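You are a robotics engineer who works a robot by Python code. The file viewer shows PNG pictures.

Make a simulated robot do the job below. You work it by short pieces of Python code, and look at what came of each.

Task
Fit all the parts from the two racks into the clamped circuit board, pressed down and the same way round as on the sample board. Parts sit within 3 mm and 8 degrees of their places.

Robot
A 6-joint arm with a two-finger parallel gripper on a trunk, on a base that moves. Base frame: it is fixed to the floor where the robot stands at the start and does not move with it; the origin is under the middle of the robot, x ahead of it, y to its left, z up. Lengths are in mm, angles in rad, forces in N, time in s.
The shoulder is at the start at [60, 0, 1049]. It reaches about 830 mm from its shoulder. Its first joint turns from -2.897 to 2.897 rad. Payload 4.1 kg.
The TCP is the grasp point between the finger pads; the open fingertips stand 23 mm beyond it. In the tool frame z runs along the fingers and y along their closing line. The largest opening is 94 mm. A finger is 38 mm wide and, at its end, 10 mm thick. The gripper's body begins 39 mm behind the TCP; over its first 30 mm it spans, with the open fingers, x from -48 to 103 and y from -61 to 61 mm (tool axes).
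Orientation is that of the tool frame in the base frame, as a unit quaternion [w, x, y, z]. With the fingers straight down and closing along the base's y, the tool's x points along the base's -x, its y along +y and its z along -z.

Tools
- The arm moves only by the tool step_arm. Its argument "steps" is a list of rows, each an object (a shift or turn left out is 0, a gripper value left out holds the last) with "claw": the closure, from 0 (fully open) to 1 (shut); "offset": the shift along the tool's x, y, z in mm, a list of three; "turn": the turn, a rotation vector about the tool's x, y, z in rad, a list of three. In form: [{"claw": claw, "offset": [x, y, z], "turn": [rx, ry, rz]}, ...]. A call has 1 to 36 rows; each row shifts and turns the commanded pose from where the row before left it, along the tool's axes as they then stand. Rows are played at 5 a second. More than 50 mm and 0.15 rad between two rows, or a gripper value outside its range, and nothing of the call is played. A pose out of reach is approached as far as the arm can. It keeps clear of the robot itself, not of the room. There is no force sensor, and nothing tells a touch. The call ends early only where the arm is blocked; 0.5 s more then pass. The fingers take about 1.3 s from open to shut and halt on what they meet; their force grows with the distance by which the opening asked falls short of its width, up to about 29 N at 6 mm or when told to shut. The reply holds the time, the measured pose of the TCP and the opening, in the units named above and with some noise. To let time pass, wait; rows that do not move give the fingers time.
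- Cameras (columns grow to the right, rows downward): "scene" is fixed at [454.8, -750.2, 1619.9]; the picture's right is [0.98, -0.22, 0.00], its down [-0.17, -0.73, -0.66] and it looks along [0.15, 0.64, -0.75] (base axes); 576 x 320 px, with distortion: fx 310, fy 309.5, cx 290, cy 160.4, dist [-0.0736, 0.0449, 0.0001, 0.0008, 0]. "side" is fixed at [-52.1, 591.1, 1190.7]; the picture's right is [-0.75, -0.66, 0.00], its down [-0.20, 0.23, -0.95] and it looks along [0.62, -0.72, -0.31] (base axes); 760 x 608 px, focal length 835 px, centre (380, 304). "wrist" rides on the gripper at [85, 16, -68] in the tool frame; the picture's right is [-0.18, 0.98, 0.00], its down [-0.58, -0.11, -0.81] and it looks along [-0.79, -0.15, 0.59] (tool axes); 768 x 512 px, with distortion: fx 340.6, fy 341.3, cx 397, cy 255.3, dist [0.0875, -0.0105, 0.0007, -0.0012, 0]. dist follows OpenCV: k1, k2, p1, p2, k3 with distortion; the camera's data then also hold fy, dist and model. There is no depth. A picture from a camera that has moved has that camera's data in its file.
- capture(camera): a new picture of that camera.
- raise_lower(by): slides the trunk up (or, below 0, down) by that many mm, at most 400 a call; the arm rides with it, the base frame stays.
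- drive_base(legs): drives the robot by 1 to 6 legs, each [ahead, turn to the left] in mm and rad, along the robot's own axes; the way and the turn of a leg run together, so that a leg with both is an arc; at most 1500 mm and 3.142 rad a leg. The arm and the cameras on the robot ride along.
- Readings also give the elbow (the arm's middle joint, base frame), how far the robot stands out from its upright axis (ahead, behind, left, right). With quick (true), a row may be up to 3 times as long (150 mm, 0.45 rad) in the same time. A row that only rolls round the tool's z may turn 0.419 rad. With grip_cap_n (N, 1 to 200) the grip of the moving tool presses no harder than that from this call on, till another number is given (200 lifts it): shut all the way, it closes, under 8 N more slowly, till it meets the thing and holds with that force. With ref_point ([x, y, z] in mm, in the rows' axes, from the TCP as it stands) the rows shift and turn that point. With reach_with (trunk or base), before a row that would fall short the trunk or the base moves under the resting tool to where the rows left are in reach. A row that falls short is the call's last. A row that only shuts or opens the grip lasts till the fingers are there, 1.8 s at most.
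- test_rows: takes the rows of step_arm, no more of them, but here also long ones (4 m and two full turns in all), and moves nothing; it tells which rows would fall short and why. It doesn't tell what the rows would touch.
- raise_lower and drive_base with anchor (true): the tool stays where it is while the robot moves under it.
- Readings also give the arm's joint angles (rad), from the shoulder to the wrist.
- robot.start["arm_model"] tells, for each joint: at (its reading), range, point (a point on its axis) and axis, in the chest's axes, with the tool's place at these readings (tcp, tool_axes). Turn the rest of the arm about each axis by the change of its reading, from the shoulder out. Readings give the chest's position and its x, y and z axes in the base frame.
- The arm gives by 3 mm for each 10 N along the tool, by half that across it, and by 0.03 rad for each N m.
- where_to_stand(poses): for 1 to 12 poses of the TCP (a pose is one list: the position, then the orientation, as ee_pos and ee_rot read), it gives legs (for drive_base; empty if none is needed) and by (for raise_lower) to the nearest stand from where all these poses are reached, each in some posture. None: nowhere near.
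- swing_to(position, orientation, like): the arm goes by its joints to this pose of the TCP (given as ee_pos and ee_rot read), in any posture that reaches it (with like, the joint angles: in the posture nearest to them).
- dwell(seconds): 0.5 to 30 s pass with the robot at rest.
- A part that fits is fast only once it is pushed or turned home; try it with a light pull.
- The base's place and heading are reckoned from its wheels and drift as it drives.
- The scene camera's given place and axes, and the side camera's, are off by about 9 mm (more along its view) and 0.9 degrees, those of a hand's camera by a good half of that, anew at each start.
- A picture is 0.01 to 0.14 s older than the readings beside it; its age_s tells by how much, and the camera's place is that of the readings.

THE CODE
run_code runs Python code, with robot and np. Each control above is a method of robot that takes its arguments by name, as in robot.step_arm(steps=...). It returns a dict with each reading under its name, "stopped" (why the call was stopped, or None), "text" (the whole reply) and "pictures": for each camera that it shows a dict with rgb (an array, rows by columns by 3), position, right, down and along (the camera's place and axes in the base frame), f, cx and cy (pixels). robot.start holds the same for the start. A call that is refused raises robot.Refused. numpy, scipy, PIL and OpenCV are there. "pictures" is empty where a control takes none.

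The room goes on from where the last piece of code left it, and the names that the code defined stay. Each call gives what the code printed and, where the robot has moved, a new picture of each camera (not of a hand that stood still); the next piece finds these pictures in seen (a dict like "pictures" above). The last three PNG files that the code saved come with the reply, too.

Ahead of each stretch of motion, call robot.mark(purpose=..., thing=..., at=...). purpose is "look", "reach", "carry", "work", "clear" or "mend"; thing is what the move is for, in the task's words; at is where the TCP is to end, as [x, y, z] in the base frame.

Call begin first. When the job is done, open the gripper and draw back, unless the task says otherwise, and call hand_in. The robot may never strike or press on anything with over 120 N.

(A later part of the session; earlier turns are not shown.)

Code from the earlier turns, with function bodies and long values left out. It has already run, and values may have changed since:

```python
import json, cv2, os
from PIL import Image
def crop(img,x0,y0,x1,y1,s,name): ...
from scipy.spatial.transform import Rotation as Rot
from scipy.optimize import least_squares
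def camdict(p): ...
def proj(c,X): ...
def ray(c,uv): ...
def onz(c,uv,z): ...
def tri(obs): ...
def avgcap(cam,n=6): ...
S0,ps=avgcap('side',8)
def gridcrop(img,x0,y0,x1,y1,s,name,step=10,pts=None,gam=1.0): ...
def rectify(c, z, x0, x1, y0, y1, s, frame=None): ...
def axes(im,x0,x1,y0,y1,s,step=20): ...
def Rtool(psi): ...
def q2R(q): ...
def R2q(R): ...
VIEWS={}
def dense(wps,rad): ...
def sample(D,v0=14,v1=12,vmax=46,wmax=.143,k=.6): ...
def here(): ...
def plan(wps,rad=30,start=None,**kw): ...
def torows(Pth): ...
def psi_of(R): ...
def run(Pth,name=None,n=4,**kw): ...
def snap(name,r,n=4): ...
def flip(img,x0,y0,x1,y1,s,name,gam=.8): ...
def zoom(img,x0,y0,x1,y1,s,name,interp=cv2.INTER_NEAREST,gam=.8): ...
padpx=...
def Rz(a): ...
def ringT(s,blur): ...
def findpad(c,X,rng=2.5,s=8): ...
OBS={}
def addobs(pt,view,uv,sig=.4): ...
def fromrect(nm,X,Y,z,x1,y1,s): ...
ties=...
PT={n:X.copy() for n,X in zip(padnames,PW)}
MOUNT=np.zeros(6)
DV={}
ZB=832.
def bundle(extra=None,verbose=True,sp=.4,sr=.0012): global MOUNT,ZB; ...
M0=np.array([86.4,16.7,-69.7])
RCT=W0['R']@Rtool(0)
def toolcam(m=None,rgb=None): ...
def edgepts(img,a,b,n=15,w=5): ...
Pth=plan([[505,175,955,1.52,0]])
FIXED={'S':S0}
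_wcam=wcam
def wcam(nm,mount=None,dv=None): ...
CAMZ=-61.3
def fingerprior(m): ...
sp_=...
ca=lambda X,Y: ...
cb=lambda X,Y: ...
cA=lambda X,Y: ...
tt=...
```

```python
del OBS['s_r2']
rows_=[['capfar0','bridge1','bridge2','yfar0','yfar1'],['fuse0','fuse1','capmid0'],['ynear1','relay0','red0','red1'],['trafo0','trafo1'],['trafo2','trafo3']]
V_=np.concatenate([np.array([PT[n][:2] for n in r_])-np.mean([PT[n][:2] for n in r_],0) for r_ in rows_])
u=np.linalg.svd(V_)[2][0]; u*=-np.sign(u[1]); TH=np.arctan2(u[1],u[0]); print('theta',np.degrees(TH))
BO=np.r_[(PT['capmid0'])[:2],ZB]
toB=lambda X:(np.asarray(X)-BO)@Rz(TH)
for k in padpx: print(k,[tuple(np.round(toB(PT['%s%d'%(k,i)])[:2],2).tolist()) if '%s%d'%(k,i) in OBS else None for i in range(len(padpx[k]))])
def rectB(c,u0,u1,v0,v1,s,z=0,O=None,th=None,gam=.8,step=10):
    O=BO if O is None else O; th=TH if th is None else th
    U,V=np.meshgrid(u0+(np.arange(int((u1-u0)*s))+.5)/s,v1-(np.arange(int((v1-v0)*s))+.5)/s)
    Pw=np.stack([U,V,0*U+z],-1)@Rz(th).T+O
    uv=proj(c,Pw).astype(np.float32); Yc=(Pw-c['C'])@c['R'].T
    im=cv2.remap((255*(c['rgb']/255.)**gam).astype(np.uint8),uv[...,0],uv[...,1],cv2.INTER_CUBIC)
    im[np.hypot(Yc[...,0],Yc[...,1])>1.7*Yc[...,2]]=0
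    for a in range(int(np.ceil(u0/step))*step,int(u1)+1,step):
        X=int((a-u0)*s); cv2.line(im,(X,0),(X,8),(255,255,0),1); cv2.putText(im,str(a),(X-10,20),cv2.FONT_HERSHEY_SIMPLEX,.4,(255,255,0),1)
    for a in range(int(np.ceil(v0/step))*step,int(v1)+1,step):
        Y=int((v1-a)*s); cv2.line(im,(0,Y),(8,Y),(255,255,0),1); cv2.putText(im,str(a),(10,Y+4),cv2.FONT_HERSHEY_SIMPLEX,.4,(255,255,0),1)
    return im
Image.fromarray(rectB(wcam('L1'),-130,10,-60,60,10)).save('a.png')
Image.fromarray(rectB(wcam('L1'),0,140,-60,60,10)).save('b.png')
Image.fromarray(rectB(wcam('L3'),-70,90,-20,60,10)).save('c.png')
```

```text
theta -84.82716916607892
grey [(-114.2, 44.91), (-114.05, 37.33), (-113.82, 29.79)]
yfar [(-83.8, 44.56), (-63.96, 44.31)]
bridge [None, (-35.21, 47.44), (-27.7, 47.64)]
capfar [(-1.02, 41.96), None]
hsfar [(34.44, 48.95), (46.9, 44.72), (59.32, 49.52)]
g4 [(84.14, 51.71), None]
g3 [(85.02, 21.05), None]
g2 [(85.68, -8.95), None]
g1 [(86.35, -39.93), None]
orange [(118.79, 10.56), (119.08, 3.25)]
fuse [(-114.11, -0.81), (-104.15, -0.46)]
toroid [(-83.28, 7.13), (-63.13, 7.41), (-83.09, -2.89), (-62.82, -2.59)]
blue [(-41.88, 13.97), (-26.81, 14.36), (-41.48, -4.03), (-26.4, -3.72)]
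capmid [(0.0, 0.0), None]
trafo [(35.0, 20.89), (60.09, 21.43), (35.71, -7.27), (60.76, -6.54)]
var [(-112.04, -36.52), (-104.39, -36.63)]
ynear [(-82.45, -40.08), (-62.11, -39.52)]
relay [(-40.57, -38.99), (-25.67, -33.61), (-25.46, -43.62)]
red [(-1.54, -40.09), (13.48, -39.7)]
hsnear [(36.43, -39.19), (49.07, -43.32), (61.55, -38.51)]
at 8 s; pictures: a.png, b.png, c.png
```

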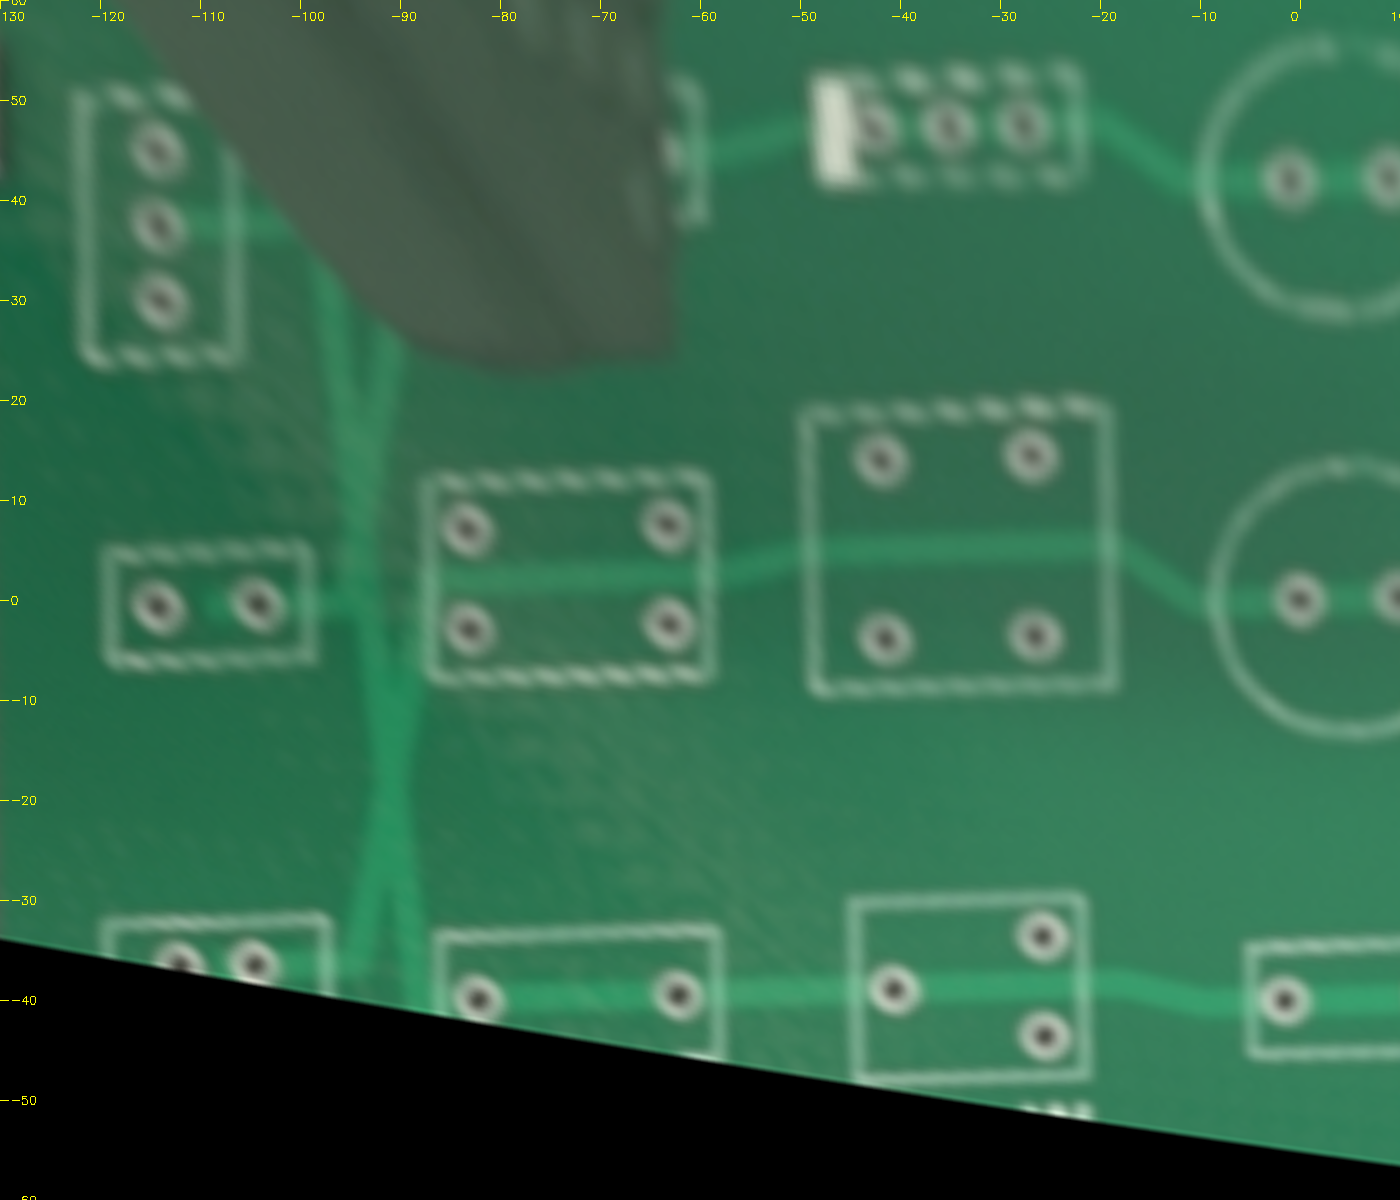

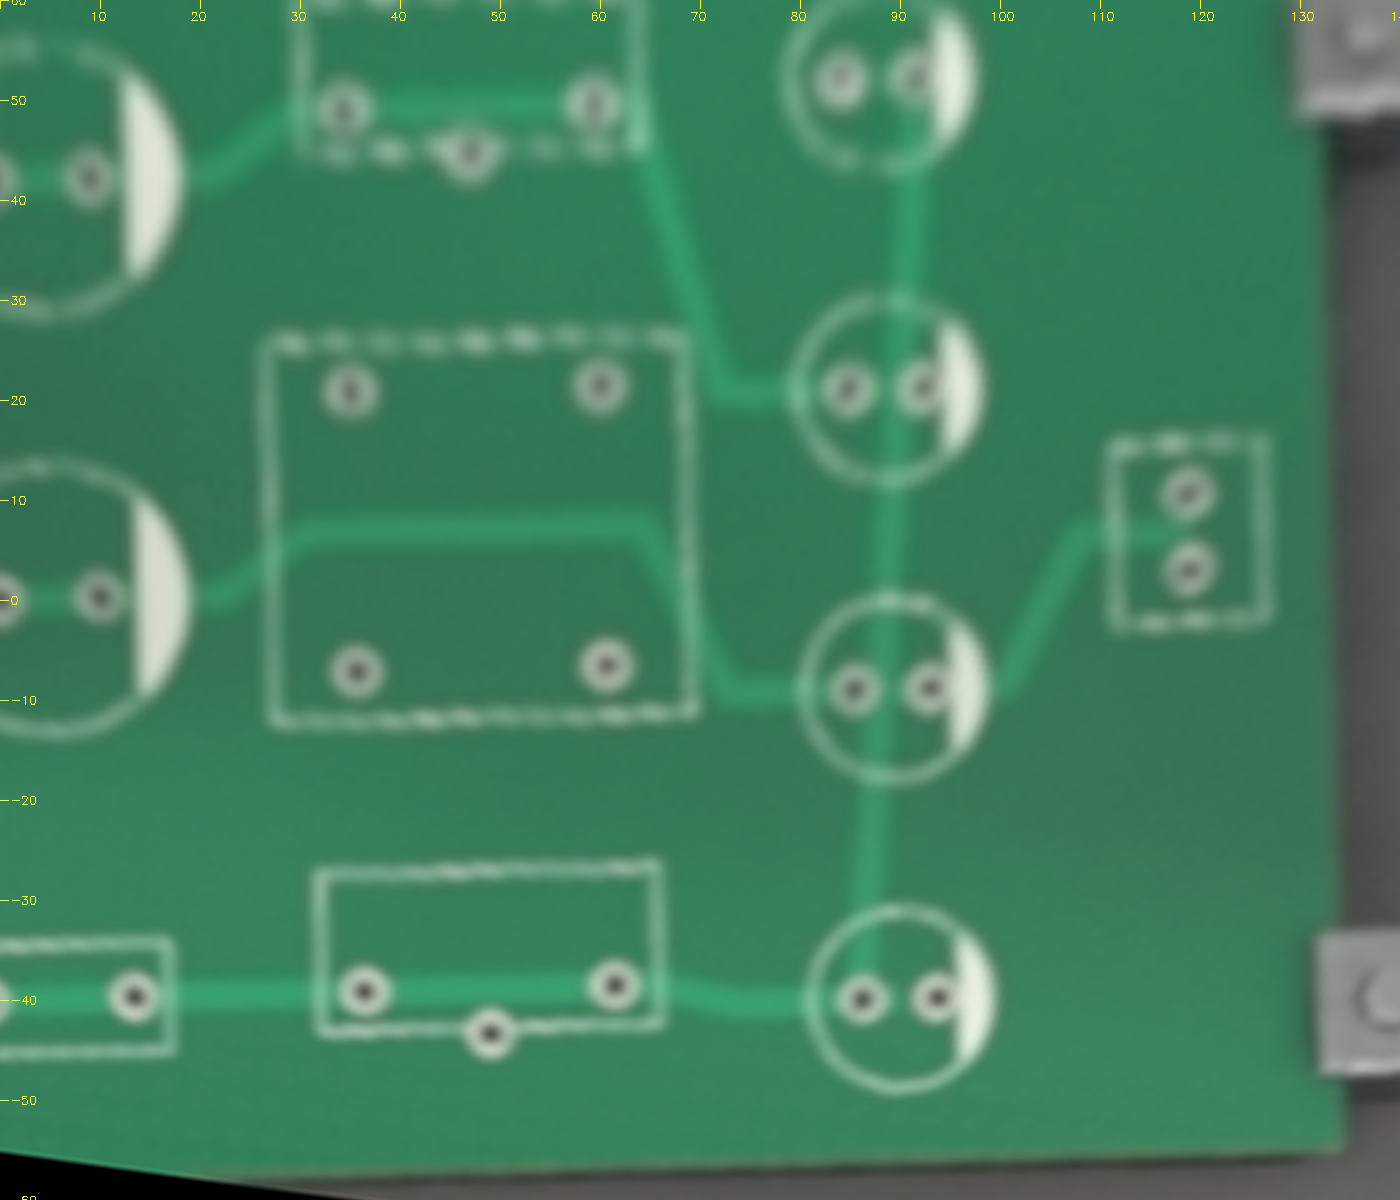

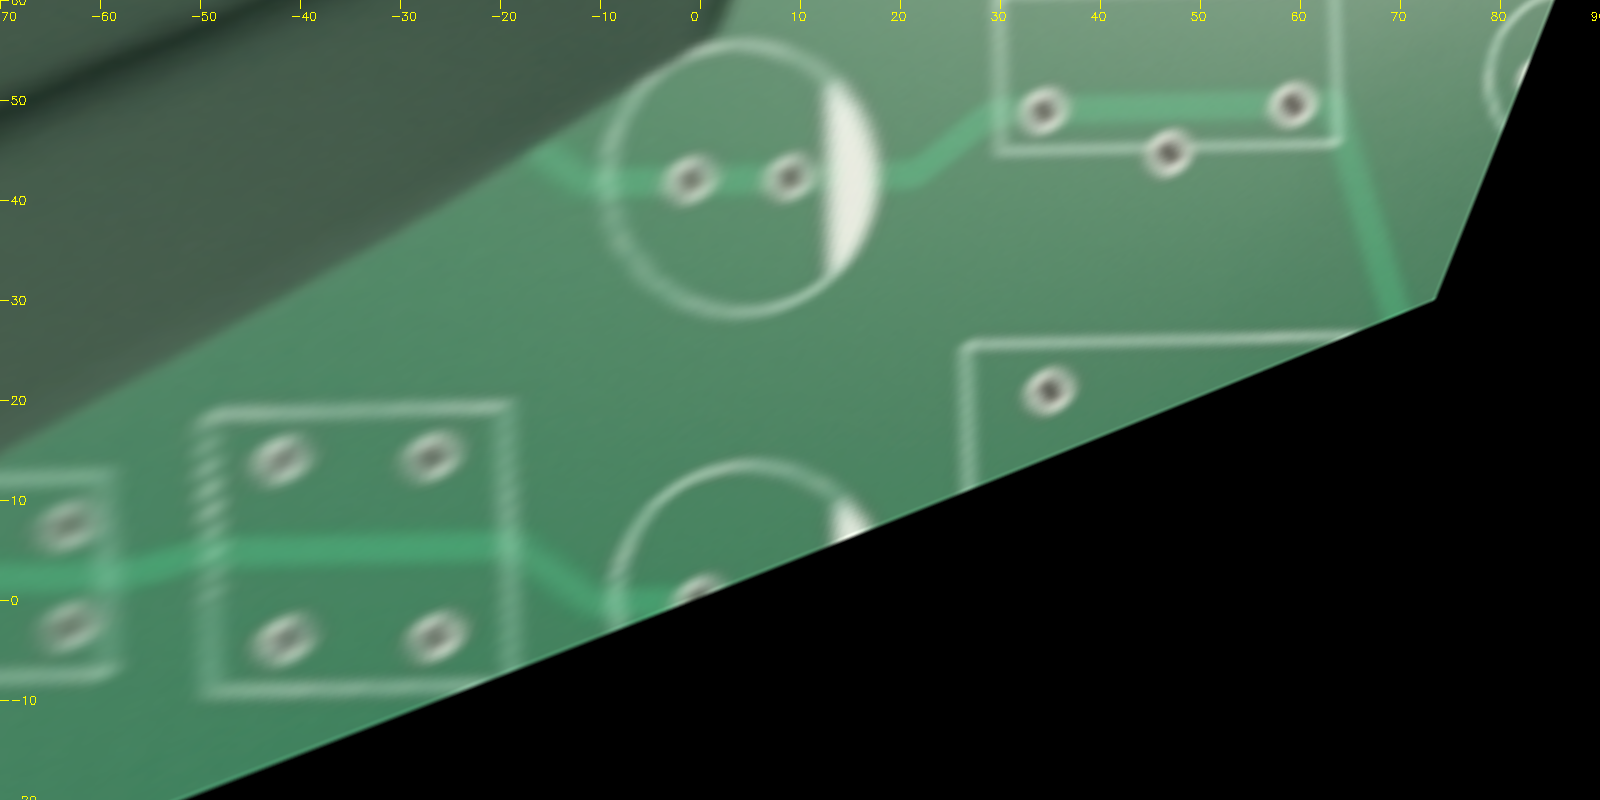

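```python
PAT=dict(grey=[(0,7.5),(0,0),(0,-7.5)],yfar=[(-10,0),(10,0)],bridge=[(-7.5,0),(0,0),(7.5,0)],capfar=[(-5,0),(5,0)],hsfar=[(-12.5,-4),(0,-8.5),(12.5,-4)],
orange=[(0,3.75),(0,-3.75)],fuse=[(-5,0),(5,0)],toroid=[(-10,5),(10,5),(-10,-5),(10,-5)],blue=[(-7.5,9),(7.5,9),(-7.5,-9),(7.5,-9)],capmid=[(-5,0),(5,0)],
trafo=[(-12.5,14),(12.5,14),(-12.5,-14),(12.5,-14)],var=[(-3.75,0),(3.75,0)],ynear=[(-10,0),(10,0)],relay=[(-7.5,0),(7.5,5),(7.5,-5)],red=[(-7.5,0),(7.5,0)],hsnear=[(-12.5,-4),(0,-8.5),(12.5,-4)],
g1=[(-3.75,0),(3.75,0)],g2=[(-3.75,0),(3.75,0)],g3=[(-3.75,0),(3.75,0)],g4=[(-3.75,0),(3.75,0)])
FK=list(PAT); TH=np.radians(-83.5)
padidx={'%s%d'%(k,i):(j,np.array(PAT[k][i],float)) for j,k in enumerate(FK) for i in range(len(PAT[k]))}
CEN=np.array([np.mean([PT['%s%d'%(k,i)][:2]-Rz(TH)[:2,:2]@np.array(PAT[k][i]) for i in range(len(PAT[k])) if '%s%d'%(k,i) in OBS],0) for k in FK])
def padw(n,cen=None,th=None,zb=None):
    cen=CEN if cen is None else cen; th=TH if th is None else th; zb=ZB if zb is None else zb
    j,o=padidx[n]; c,s=np.cos(th),np.sin(th)
    return np.array([cen[j,0]+c*o[0]-s*o[1],cen[j,1]+s*o[0]+c*o[1],zb])
from scipy.sparse import lil_matrix
def bundle(extra=fingerprior,verbose=True,sp=.4,sr=.0012,views=None):
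    global MOUNT,ZB,TH,CEN
    vs=sorted({v for o in OBS.values() for v in o}) if views is None else views
    pts=[p for p in OBS if p not in padidx and sum(v in vs for v in OBS[p])>1]; pads=list(padidx)
    for p in pts:
        if p not in PT: PT[p]=tri([(wcam(v),o[0]) for v,o in OBS[p].items()])[0]
    allp=pads+pts; pj=np.array([padidx[n][0] for n in pads]); po=np.array([padidx[n][1] for n in pads])
    byv={v:([i for i,p in enumerate(allp) if v in OBS.get(p,{})]) for v in vs}
    uv={v:np.array([OBS[allp[i]][v][0] for i in byv[v]]) for v in vs}; sg={v:np.array([OBS[allp[i]][v][1] for i in byv[v]]) for v in vs}
    nv=len(vs); x0=np.r_[MOUNT,ZB,TH,CEN.ravel(),np.concatenate([DV.get(v,np.zeros(6)) for v in vs]),np.array([PT[p] for p in pts]).ravel()]
    c0=CEN.copy()
    def res(x,det=False):
        m=x[:6]; cen=x[8:48].reshape(-1,2); D=x[48:48+6*nv].reshape(-1,6)
        X=np.r_[np.c_[cen[pj]+po@Rz(x[7])[:2,:2].T,np.full(len(pj),x[6])],x[48+6*nv:].reshape(-1,3)]
        out=[m[:3]/10,m[3:]/.015,(D/([sp]*3+[sr]*3)).ravel(),(cen-c0).ravel()/20]
        for v,d in zip(vs,D):
            if not byv[v]: continue
            e=proj(wcam(v,m,d),X[byv[v]])-uv[v]; out.append((e/sg[v][:,None]).ravel())
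            if det: print(v,len(e),'rms px %.2f'%np.sqrt((e**2).mean()),'d',np.round(d[:3],2),np.round(np.degrees(d[3:]),2))
        if extra: out.append(extra(m))
        return np.concatenate(out)
    s=least_squares(res,x0,x_scale='jac',loss='soft_l1',f_scale=2.,max_nfev=25)
    x=s.x; MOUNT=x[:6].copy(); ZB=x[6]; TH=x[7]; CEN=x[8:48].reshape(-1,2).copy()
    for v,d in zip(vs,x[48:48+6*nv].reshape(-1,6)): DV[v]=d.copy()
    for p,X in zip(pts,x[48+6*nv:].reshape(-1,3)): PT[p]=X.copy()
    if verbose: res(x,True)
    sd=np.sqrt(np.diag(np.linalg.pinv(s.jac.T@s.jac)))
    print('cam in tool',np.round(M0+RCT.T@MOUNT[:3],2),'rot',np.round(np.degrees(MOUNT[3:]),2),'sd',np.round(sd[:3],2),np.round(np.degrees(sd[3:6]),2),'ZB %.2f +- %.2f'%(ZB,sd[6]),'TH %.2f'%np.degrees(TH))
del OBS['yfar1']['W0'], OBS['yfar0']['W0']
for k,o in list(OBS.items()):
    if k.startswith('yfar') and 'L1' in o: del o['L1']
for k,sh in[('yfar0',0),('yfar1',0)]:
    f=findpad(wcam('W0'),PT[k],2); addobs(k,'W0',f[1],.3)
bundle()
for k,c in zip(FK,CEN): print(k,np.round(c,1))
for k in tt: print(k,np.round(PT[k],1))

# ---------- edge fitter ----------
def box(lu,lv,z0,z1,cu=0,cv=0): return ('b',np.array([cu-lu/2,cv-lv/2,z0]),np.array([cu+lu/2,cv+lv/2,z1]))
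def cyl(d,z0,z1,cu=0,cv=0): return ('c',d/2,z0,z1,cu,cv)
def samples(model,Cl,step=1.5,skip=1.2):
    P=[];D=[]
    for m in model:
        if m[0]=='b':
            lo,hi=m[1],m[2]
            for ax in range(3):
                o=[a for a in range(3) if a!=ax]; L=hi[ax]-lo[ax]
                if L<2*skip+.5: continue
                for s0 in(0,1):
                    for s1 in(0,1):
                        n=max(2,int(8 if L<14 else 12)); p=np.zeros((n,3)); p[:,ax]=np.linspace(lo[ax]+skip,hi[ax]-skip,n)
                        p[:,o[0]]=(lo,hi)[s0][o[0]]; p[:,o[1]]=(lo,hi)[s1][o[1]]
                        P.append(p); D.append(np.tile(np.eye(3)[ax],(n,1)))
        elif m[0]=='c':
            _,r_,z0,z1,cu,cv=m; a=np.linspace(0,2*np.pi,36,endpoint=False)
            for z in(z0,z1):
                P.append(np.c_[cu+r_*np.cos(a),cv+r_*np.sin(a),0*a+z]); D.append(np.c_[-np.sin(a),np.cos(a),0*a])
            if z1-z0>3:
                a0=np.arctan2(Cl[1]-cv,Cl[0]-cu); da=np.arccos(r_/np.hypot(Cl[0]-cu,Cl[1]-cv))
                for aa in(a0-da,a0+da):
                    zz=np.linspace(z0+skip,z1-skip,12); P.append(np.c_[0*zz+cu+r_*np.cos(aa),0*zz+cv+r_*np.sin(aa),zz]); D.append(np.tile([0,0,1.],(12,1)))
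        elif m[0]=='l':
            a,b_=np.array(m[1],float),np.array(m[2],float); P.append(a+np.linspace(.1,.9,8)[:,None]*(b_-a)); D.append(np.tile((b_-a)/np.linalg.norm(b_-a),(8,1)))
    return np.concatenate(P),np.concatenate(D)
def hidden(model,P,Cl,eps=.15):
    d=Cl-P; d/=np.linalg.norm(d,axis=1)[:,None]; Q=P[:,None,:]+d[:,None,:]*np.arange(.3,70,.4)[None,:,None]; h=np.zeros(len(P),bool)
    for m in model:
        if m[0]=='b': h|=((Q>m[1]+eps)&(Q<m[2]-eps)).all(2).any(1)
        elif m[0]=='c': h|=((np.hypot(Q[...,0]-m[4],Q[...,1]-m[5])<m[1]-eps)&(Q[...,2]>m[2]+min(eps,(m[3]-m[2])/3))&(Q[...,2]<m[3]-min(eps,(m[3]-m[2])/3))).any(1)
    return h
def toolpose(c):
    tc=toolcam(); Rt=c['R'].T@tc['R']; return Rt,c['C']-Rt@tc['C']
def handboxes(gap,mg=.8):
    g=gap/2+.6; out=[box(150,140,-90,-38,cu=-47)]
    for s in(-1,1): out+=[box(38+2*mg,10+2*mg,-40,23+mg,cv=s*(g+5)),box(38+2*mg,15+2*mg,-40,3+mg,cv=s*(g+7.5))]
    return out
def poseR(p): return Rz(p[3])@Rot.from_euler('xy',[p[4],p[5]]).as_matrix()
def fitpart(mf,p0,dims,cams,free,ws=(5,3,2,1.5),prior=None,occ=None,name=None,rad=28,minc=2.5,quiet=False):
    # p = x,y,z,yaw,tiltu,tiltv + dims ; free = indices
    p=np.r_[p0,dims].astype(float); free=list(free); pinit=p.copy()
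    for w in ws:
        data=[]
        for c in cams:
            R=poseR(p); Cl=(c['C']-p[:3])@R; model=mf(p[6:]); P,D=samples(model,Cl)
            ok=~hidden(model+(occ or []),P,Cl); Pw=P@R.T+p[:3]
            if 'gap' in c:
                Rt,T=toolpose(c); ok&=~hidden(handboxes(c['gap']),(Pw-T)@Rt,(c['C']-T)@Rt,0)
            uv=proj(c,Pw); t=proj(c,Pw+.1*D@R.T)-uv; t/=np.linalg.norm(t,axis=1)[:,None]+1e-9; nr=np.c_[-t[:,1],t[:,0]]
            H,Wd=c['rgb'].shape[:2]; ok&=(uv[:,0]>3)&(uv[:,0]<Wd-4)&(uv[:,1]>3)&(uv[:,1]<H-4)
            ww=w if 'gap' in c else max(1.3,w*.6)
            ss=np.arange(-ww-1,ww+1.01,.125); img=(c['rgb'].astype(np.float32)/255)**.8*255; prof=0
            for o in(-.8,0,.8):
                q=(uv+o*t)[:,None,:]+ss[None,:,None]*nr[:,None,:]
                prof=prof+cv2.remap(img,q[...,0].astype(np.float32),q[...,1].astype(np.float32),cv2.INTER_CUBIC)/3
            from scipy.ndimage import gaussian_filter1d
            g=np.linalg.norm(gaussian_filter1d(prof,4,axis=1,order=1),axis=2)*8
            ismax=np.zeros_like(g,bool); ismax[:,1:-1]=(g[:,1:-1]>=g[:,:-2])&(g[:,1:-1]>g[:,2:]); sc=np.where(ismax&(abs(ss)<=ww),g*np.exp(-.5*(ss/ww)**2),0)
            i=sc.argmax(1); gm=g[np.arange(len(i)),i]; vis=ok.copy(); ok&=(sc.max(1)>0)&(gm>minc)
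            data.append((c,Cl,ok,uv+ss[i][:,None]*nr,nr,np.minimum(1,gm/12),vis))
        def res(x):
            q=p.copy(); q[free]=x; R=poseR(q); out=[]
            for c,Cl,ok,tg,nr,wt,_ in data:
                P,_=samples(mf(q[6:]),Cl)
                if len(P)!=len(ok): P,_=samples(mf(p[6:]),Cl)
                out.append((((proj(c,P[ok]@R.T+q[:3])-tg[ok])*nr[ok]).sum(1))*wt[ok])
            pr=np.array([(prior or {}).get(j,10 if j<3 else .3 if j<6 else 2) for j in free]); out.append((x-pinit[free])/pr*.5)
            return np.concatenate(out)
        if free:
            s=least_squares(res,p[free],loss='cauchy',f_scale=max(.4,w/4)); p[free]=s.x
    if free and not quiet: print('fit pos',np.round(p[:3],2),'yaw %.2f'%np.degrees(p[3]),'tilt',np.round(np.degrees(p[4:6]),2),'dims',np.round(p[6:],2),'n',[int(d[2].sum()) for d in data],'med res %.2f'%np.median(abs(s.fun)))
    tiles=[]
    for c,Cl,ok,tg,nr,wt,vis in data:
        P,_=samples(mf(p[6:]),Cl); R=poseR(p); ctr=P.mean(0)@R.T+p[:3]; u0=proj(c,ctr); hw=rad*c['fx']/((ctr-c['C'])@c['R'][2]); S_=520; s_=S_/(2*hw); sg_=-1 if 'gap' in c else 1
        A=np.array([[sg_*s_,0,S_/2-sg_*s_*u0[0]],[0,sg_*s_,S_/2-sg_*s_*u0[1]]])
        im=cv2.warpAffine((255*(c['rgb']/255.)**.65).astype(np.uint8),A,(S_,S_),flags=cv2.INTER_CUBIC)
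        if len(P)==len(vis):
            for q,o in zip(proj(c,P[vis]@R.T+p[:3]),ok[vis]): cv2.circle(im,tuple(np.round((A@np.r_[q,1])*8).astype(int).tolist()),12,(255,0,255) if o else (0,255,255),-1,cv2.LINE_AA,3)
        tiles.append(im)
    fitpart.tiles=tiles
    if name: savetiles(tiles,name)
    return p
def savetiles(tiles,name,n=3):
    tiles=list(tiles); n=min(n,len(tiles))
    while len(tiles)%n: tiles.append(0*tiles[0])
    Image.fromarray(np.vstack([np.hstack(tiles[i:i+n]) for i in range(0,len(tiles),n)])).save(name)
mbox=lambda d:[box(d[0],d[1],0,d[2])]
mcyl=lambda d:[cyl(d[0],0,d[1])]
ZR=812.4; THA=np.radians(-93)
T_=[]
p=fitpart(mbox,[628.9,202.9,ZR,THA,0,0],[26,11,21],[wcam('A0'),wcam('S')],[0,1,2,3,6,7,8]); T_+=fitpart.tiles
p=fitpart(mbox,[505.5,207,ZR,THA,0,0],[18,8,13],[wcam('A0'),wcam('S')],[0,1,3,6,7,8]); T_+=fitpart.tiles
p=fitpart(mbox,[446.7,273.6,ZR,THA,0,0],[13,16,18],[wcam('A0'),wcam('S')],[0,1,2,3,6,7,8]); T_+=fitpart.tiles
savetiles(T_,'a.png')
```

```text
Traceback (most recent call last):
  File "code20", line 42, in <module>
    del OBS['yfar1']['W0'], OBS['yfar0']['W0']
                            ~~~~~~~~~~~~^^^^^^
KeyError: 'W0'
at 8 s; pictures: none, as the robot has not moved
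```

```python
for k in['yfar0','yfar1']:
    OBS[k].pop('L1',None)
    f=findpad(wcam('W0'),PT[k],2); addobs(k,'W0',f[1],.3)
bundle()
for k,c in zip(FK,CEN): print(k,np.round(c,1))
for k in tt: print(k,np.round(PT[k],1))
from scipy.ndimage import gaussian_filter1d
def box(lu,lv,z0,z1,cu=0,cv=0): return ('b',np.array([cu-lu/2,cv-lv/2,z0]),np.array([cu+lu/2,cv+lv/2,z1]))
def cyl(d,z0,z1,cu=0,cv=0): return ('c',d/2,z0,z1,cu,cv)
def samples(model,Cl,skip=1.2):
    P=[];D=[]
    for m in model:
        if m[0]=='b':
            lo,hi=m[1],m[2]
            for ax in range(3):
                o=[a for a in range(3) if a!=ax]; L=hi[ax]-lo[ax]; sk=min(skip,L/3)
                for s0 in(0,1):
                    for s1 in(0,1):
                        n=9; p=np.zeros((n,3)); p[:,ax]=np.linspace(lo[ax]+sk,hi[ax]-sk,n)
                        p[:,o[0]]=(lo,hi)[s0][o[0]]; p[:,o[1]]=(lo,hi)[s1][o[1]]
                        P.append(p); D.append(np.tile(np.eye(3)[ax]*(1 if L>4.5 else 1e-3),(n,1)))
        elif m[0]=='c':
            _,r_,z0,z1,cu,cv=m; a=np.linspace(0,2*np.pi,36,endpoint=False)
            for z in((z0,z1) if z1-z0>3 else (z1,)):
                P.append(np.c_[cu+r_*np.cos(a),cv+r_*np.sin(a),0*a+z]); D.append(np.c_[-np.sin(a),np.cos(a),0*a])
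            if z1-z0>3:
                a0=np.arctan2(Cl[1]-cv,Cl[0]-cu); da=np.arccos(r_/np.hypot(Cl[0]-cu,Cl[1]-cv))
                for aa in(a0-da,a0+da):
                    zz=np.linspace(z0+skip,z1-skip,12); P.append(np.c_[0*zz+cu+r_*np.cos(aa),0*zz+cv+r_*np.sin(aa),zz]); D.append(np.tile([0,0,1.],(12,1)))
        elif m[0]=='l':
            a,b_=np.array(m[1],float),np.array(m[2],float); P.append(a+np.linspace(.12,.88,8)[:,None]*(b_-a)); D.append(np.tile((b_-a)/np.linalg.norm(b_-a),(8,1)))
    return np.concatenate(P),np.concatenate(D)
def hidden(model,P,Cl,eps=.15):
    d=Cl-P; d/=np.linalg.norm(d,axis=1)[:,None]; Q=P[:,None,:]+d[:,None,:]*np.arange(.3,90,.4)[None,:,None]; h=np.zeros(len(P),bool)
    for m in model:
        if m[0] in('b','o'): h|=((Q>m[1]+eps)&(Q<m[2]-eps)).all(2).any(1)
        elif m[0]=='c': h|=((np.hypot(Q[...,0]-m[4],Q[...,1]-m[5])<m[1]-eps)&(Q[...,2]>m[2]+eps)&(Q[...,2]<m[3]-eps)).any(1)
    return h
def toolpose(c):
    tc=toolcam(); Rt=c['R'].T@tc['R']; return Rt,c['C']-Rt@tc['C']
def handboxes(gap,mg=.8):
    g=gap/2+.6; out=[box(80,140,-90,-38,cu=-12)]
    for s in(-1,1): out+=[box(38+2*mg,10+2*mg,-40,23+mg,cv=s*(g+5)),box(38+2*mg,15+2*mg,-40,3+mg,cv=s*(g+7.5))]
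    return out
def poseR(p): return Rz(p[3])@Rot.from_euler('xy',[p[4],p[5]]).as_matrix()
def fitpart(mf,p0,dims,cams,free,ws=(5,3,2,1.5),prior=None,occ=None,name=None,rad=28,minc=2.5,quiet=False):
    p=np.r_[p0,dims].astype(float); free=list(free); pinit=p.copy()
    for w in ws:
        data=[]
        for c in cams:
            R=poseR(p); Cl=(c['C']-p[:3])@R; model=mf(p[6:]); P,D=samples(model,Cl)
            ok=~hidden(model+(occ or []),P,Cl)&(np.linalg.norm(D,axis=1)>.5); Pw=P@R.T+p[:3]
            if 'gap' in c:
                Rt,T=toolpose(c); ok&=~hidden(handboxes(c['gap']),(Pw-T)@Rt,(c['C']-T)@Rt,0)
            uv=proj(c,Pw); t=proj(c,Pw+.1*D@R.T)-uv; t/=np.linalg.norm(t,axis=1)[:,None]+1e-12; nr=np.c_[-t[:,1],t[:,0]]
            H,Wd=c['rgb'].shape[:2]; ok&=(uv[:,0]>3)&(uv[:,0]<Wd-4)&(uv[:,1]>3)&(uv[:,1]<H-4)
            ww=w if 'gap' in c else max(1.3,w*.6)
            ss=np.arange(-ww-1,ww+1.01,.125); img=(c['rgb'].astype(np.float32)/255)**.8*255; prof=0
            for o in(-.8,0,.8):
                q=(uv+o*t)[:,None,:]+ss[None,:,None]*nr[:,None,:]
                prof=prof+cv2.remap(img,q[...,0].astype(np.float32),q[...,1].astype(np.float32),cv2.INTER_CUBIC)/3
            g=np.linalg.norm(gaussian_filter1d(prof,4,axis=1,order=1),axis=2)*8
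            ismax=np.zeros_like(g,bool); ismax[:,1:-1]=(g[:,1:-1]>=g[:,:-2])&(g[:,1:-1]>g[:,2:]); sc=np.where(ismax&(abs(ss)<=ww),g*np.exp(-.5*(ss/ww)**2),0)
            i=sc.argmax(1); gm=g[np.arange(len(i)),i]; vis=ok.copy(); ok&=(sc.max(1)>0)&(gm>minc)
            data.append((c,Cl,ok,uv+ss[i][:,None]*nr,nr,np.minimum(1,gm/12),vis))
        def res(x):
            q=p.copy(); q[free]=x; R=poseR(q); out=[]
            for c,Cl,ok,tg,nr,wt,_ in data:
                P,_=samples(mf(q[6:]),Cl)
                out.append((((proj(c,P[ok]@R.T+q[:3])-tg[ok])*nr[ok]).sum(1))*wt[ok])
            pr=np.array([(prior or {}).get(j,10 if j<3 else .3 if j<6 else 2) for j in free]); out.append((x-pinit[free])/pr*.5)
            return np.concatenate(out)
        if free:
            s=least_squares(res,p[free],loss='cauchy',f_scale=max(.4,w/4),x_scale=[1 if j<3 or j>5 else .05 for j in free]); p[free]=s.x
    if free and not quiet: print('fit pos',np.round(p[:3],2),'yaw %.2f'%np.degrees(p[3]),'tilt',np.round(np.degrees(p[4:6]),2),'dims',np.round(p[6:],2),'n',[int(d[2].sum()) for d in data],'med res %.2f'%np.median(abs(s.fun)))
    tiles=[]
    for c,Cl,ok,tg,nr,wt,vis in data:
        P,_=samples(mf(p[6:]),Cl); R=poseR(p); ctr=P.mean(0)@R.T+p[:3]; u0=proj(c,ctr); hw=rad*c['fx']/((ctr-c['C'])@c['R'][2]); S_=520; s_=S_/(2*hw); sg_=-1 if 'gap' in c else 1
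        A=np.array([[sg_*s_,0,S_/2-sg_*s_*u0[0]],[0,sg_*s_,S_/2-sg_*s_*u0[1]]])
        im=cv2.warpAffine((255*(c['rgb']/255.)**.65).astype(np.uint8),A,(S_,S_),flags=cv2.INTER_CUBIC)
        for q,o in zip(proj(c,P[vis]@R.T+p[:3]),ok[vis]): cv2.circle(im,tuple(np.round((A@np.r_[q,1])*8).astype(int).tolist()),12,(255,0,255) if o else (0,255,255),-1,cv2.LINE_AA,3)
        tiles.append(im)
    fitpart.tiles=tiles
    if name: savetiles(tiles,name)
    return p
def savetiles(tiles,name,n=3):
    tiles=list(tiles); n=min(n,len(tiles))
    while len(tiles)%n: tiles.append(0*tiles[0])
    Image.fromarray(np.vstack([np.hstack(tiles[i:i+n]) for i in range(0,len(tiles),n)])).save(name)
mbox=lambda d:[box(d[0],d[1],0,d[2])]
mcyl=lambda d:[cyl(d[0],0,d[1])]
ZR=812.4; THA=np.radians(-93)
T_=[]
p=fitpart(mbox,[628.9,202.9,ZR,THA,0,0],[26,11,21],[wcam('A0'),wcam('S')],[0,1,2,3,6,7,8]); T_+=fitpart.tiles
p=fitpart(mbox,[505.5,207,ZR,THA,0,0],[18,8,13],[wcam('A0'),wcam('S')],[0,1,3,6,7,8]); T_+=fitpart.tiles
p=fitpart(mbox,[446.7,273.6,ZR,THA,0,0],[13,16,18],[wcam('A0'),wcam('S')],[0,1,2,3,6,7,8]); T_+=fitpart.tiles
savetiles(T_,'a.png')
```

```text
A0 16 rms px 0.13 d [-0.09 -0.12  0.07] [-0.02 -0.01  0.05]
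L1 38 rms px 0.07 d [ 0.12  0.15 -0.41] [-0.04  0.01  0.07]
L2 14 rms px 0.10 d [-0.11  0.06 -0.09] [-0.    0.01  0.01]
L3 26 rms px 0.09 d [-0.01 -0.05  0.34] [ 0.02  0.03 -0.11]
S 45 rms px 0.22 d [ 0.22 -0.01  0.12] [ 0.02  0.01 -0.01]
W0 33 rms px 0.13 d [ 0.08 -0.04  0.07] [ 0.01 -0.03 -0.04]
cam in tool [ 79.07  16.1  -61.3 ] rot [-0.12 -0.34 -0.24] sd [0.23 0.41 0.55] [0.11 0.09 0.09] ZB 823.99 +- 0.62 TH -83.44
grey [466.   30.1]
yfar [476.4  -9. ]
bridge [483.2 -47.4]
capfar [481.4 -86.9]
hsfar [ 496.3 -128.4]
orange [ 456.8 -204.4]
fuse [428.6  21.8]
toroid [434.8 -13.8]
blue [441.2 -52.2]
capmid [439.7 -91.7]
trafo [ 450.6 -133.7]
var [392.9  17.7]
ynear [393.  -18.6]
relay [397.5 -57.3]
red [400.  -96.3]
hsnear [ 408.9 -138.5]
g1 [ 407.7 -180. ]
g2 [ 438.4 -176.5]
g3 [ 468.2 -173.1]
g4 [ 498.7 -169.5]
a_cap [508.5 270.7 849.3]
a_caps [508.  260.4 849.4]
a_o1 [450.4 273.2 830.3]
a_o2 [442.8 273.6 830.6]
a_y1 [634.7 215.4 833.2]
a_y2 [624.1 215.9 833.2]
a_y3 [622.6 190.2 833. ]
a_y4 [633.2 189.9 833.2]
a_h1 [442.4 227.7 845.3]
a_h2 [441.2 195.7 845.4]
a_g1 [571.8 143.8 830.6]
a_g2 [563.7 144.3 830.7]
a_g3 [555.9 144.7 830.8]
a_fb [494.8 223.  812.6]
a_ob [433.7 262.  812.5]
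a_hb [427.2 198.4 812.8]
fit pos [629.17 202.92 813.47] yaw -92.60 tilt [0. 0.] dims [25.59 10.68 19.39] n [80, 81] med res 0.14
fit pos [505.74 208.76 812.4 ] yaw -93.82 tilt [0. 0.] dims [17.09  8.16 13.31] n [82, 81] med res 0.34
fit pos [446.55 273.36 814.22] yaw -93.54 tilt [0. 0.] dims [12.52 15.83 15.72] n [78, 80] med res 0.15
at 8 s; pictures: a.png
```

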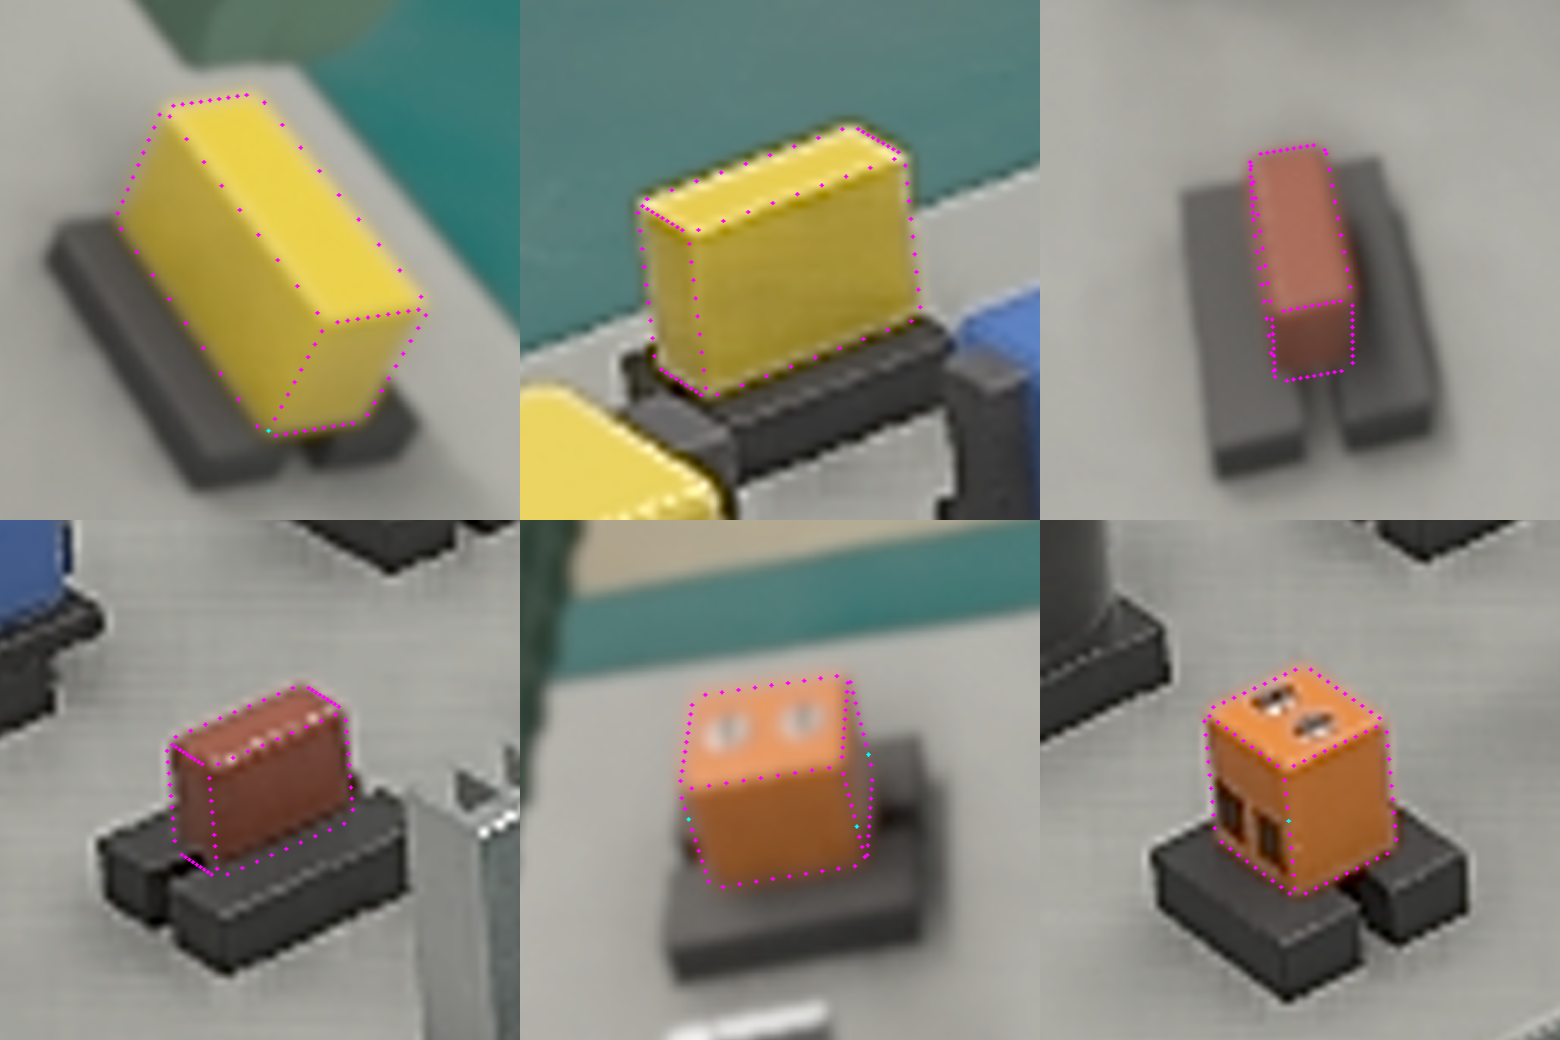

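```python
def claw(g): return float(np.clip(1-g/94.,0,1))
def ideal_dv(nm):
    return DV.get(nm)
Pth=plan([[505.7,208.8,880,np.radians(87),claw(24)]],v0=12,v1=10,k=.4); Pth[:,4]=claw(24)
robot.mark(purpose='reach',thing='brown fuse in the left rack',at=[505.7,208.8,840])
r=run(Pth,'A1')
c=VIEWS['A1']; print(c['Rt'].T@(c['C']-c['T']), toolpose(wcam('A1'))[1])
p=fitpart(mbox,[505.7,208.8,813.7,THA,0,0],[17.3,8.4,12],[wcam('A0'),wcam('S'),wcam('A1')],[0,1,2,3,6,7,8],name='a.png')
gridcrop(c['rgb'],280,80,560,350,5,'b.png',gam=.6)
```

```text
rows 5 t 9.4 cmd [505.7  208.8  880.     1.52   0.74] err [1.2 0.  0. ] rot err deg [-0.24  0.25  0.  ] gap 24.1 stopped None
[ 84.37943058  16.80654929 -68.56436098] [507.12330722 210.69525128 878.77498201]
fit pos [506.03 208.8  813.91] yaw -94.69 tilt [0. 0.] dims [17.13  8.45 11.8 ] n [83, 81, 80] med res 0.33
at 9 s; pictures: scene, wrist, side, a.png, b.png
```

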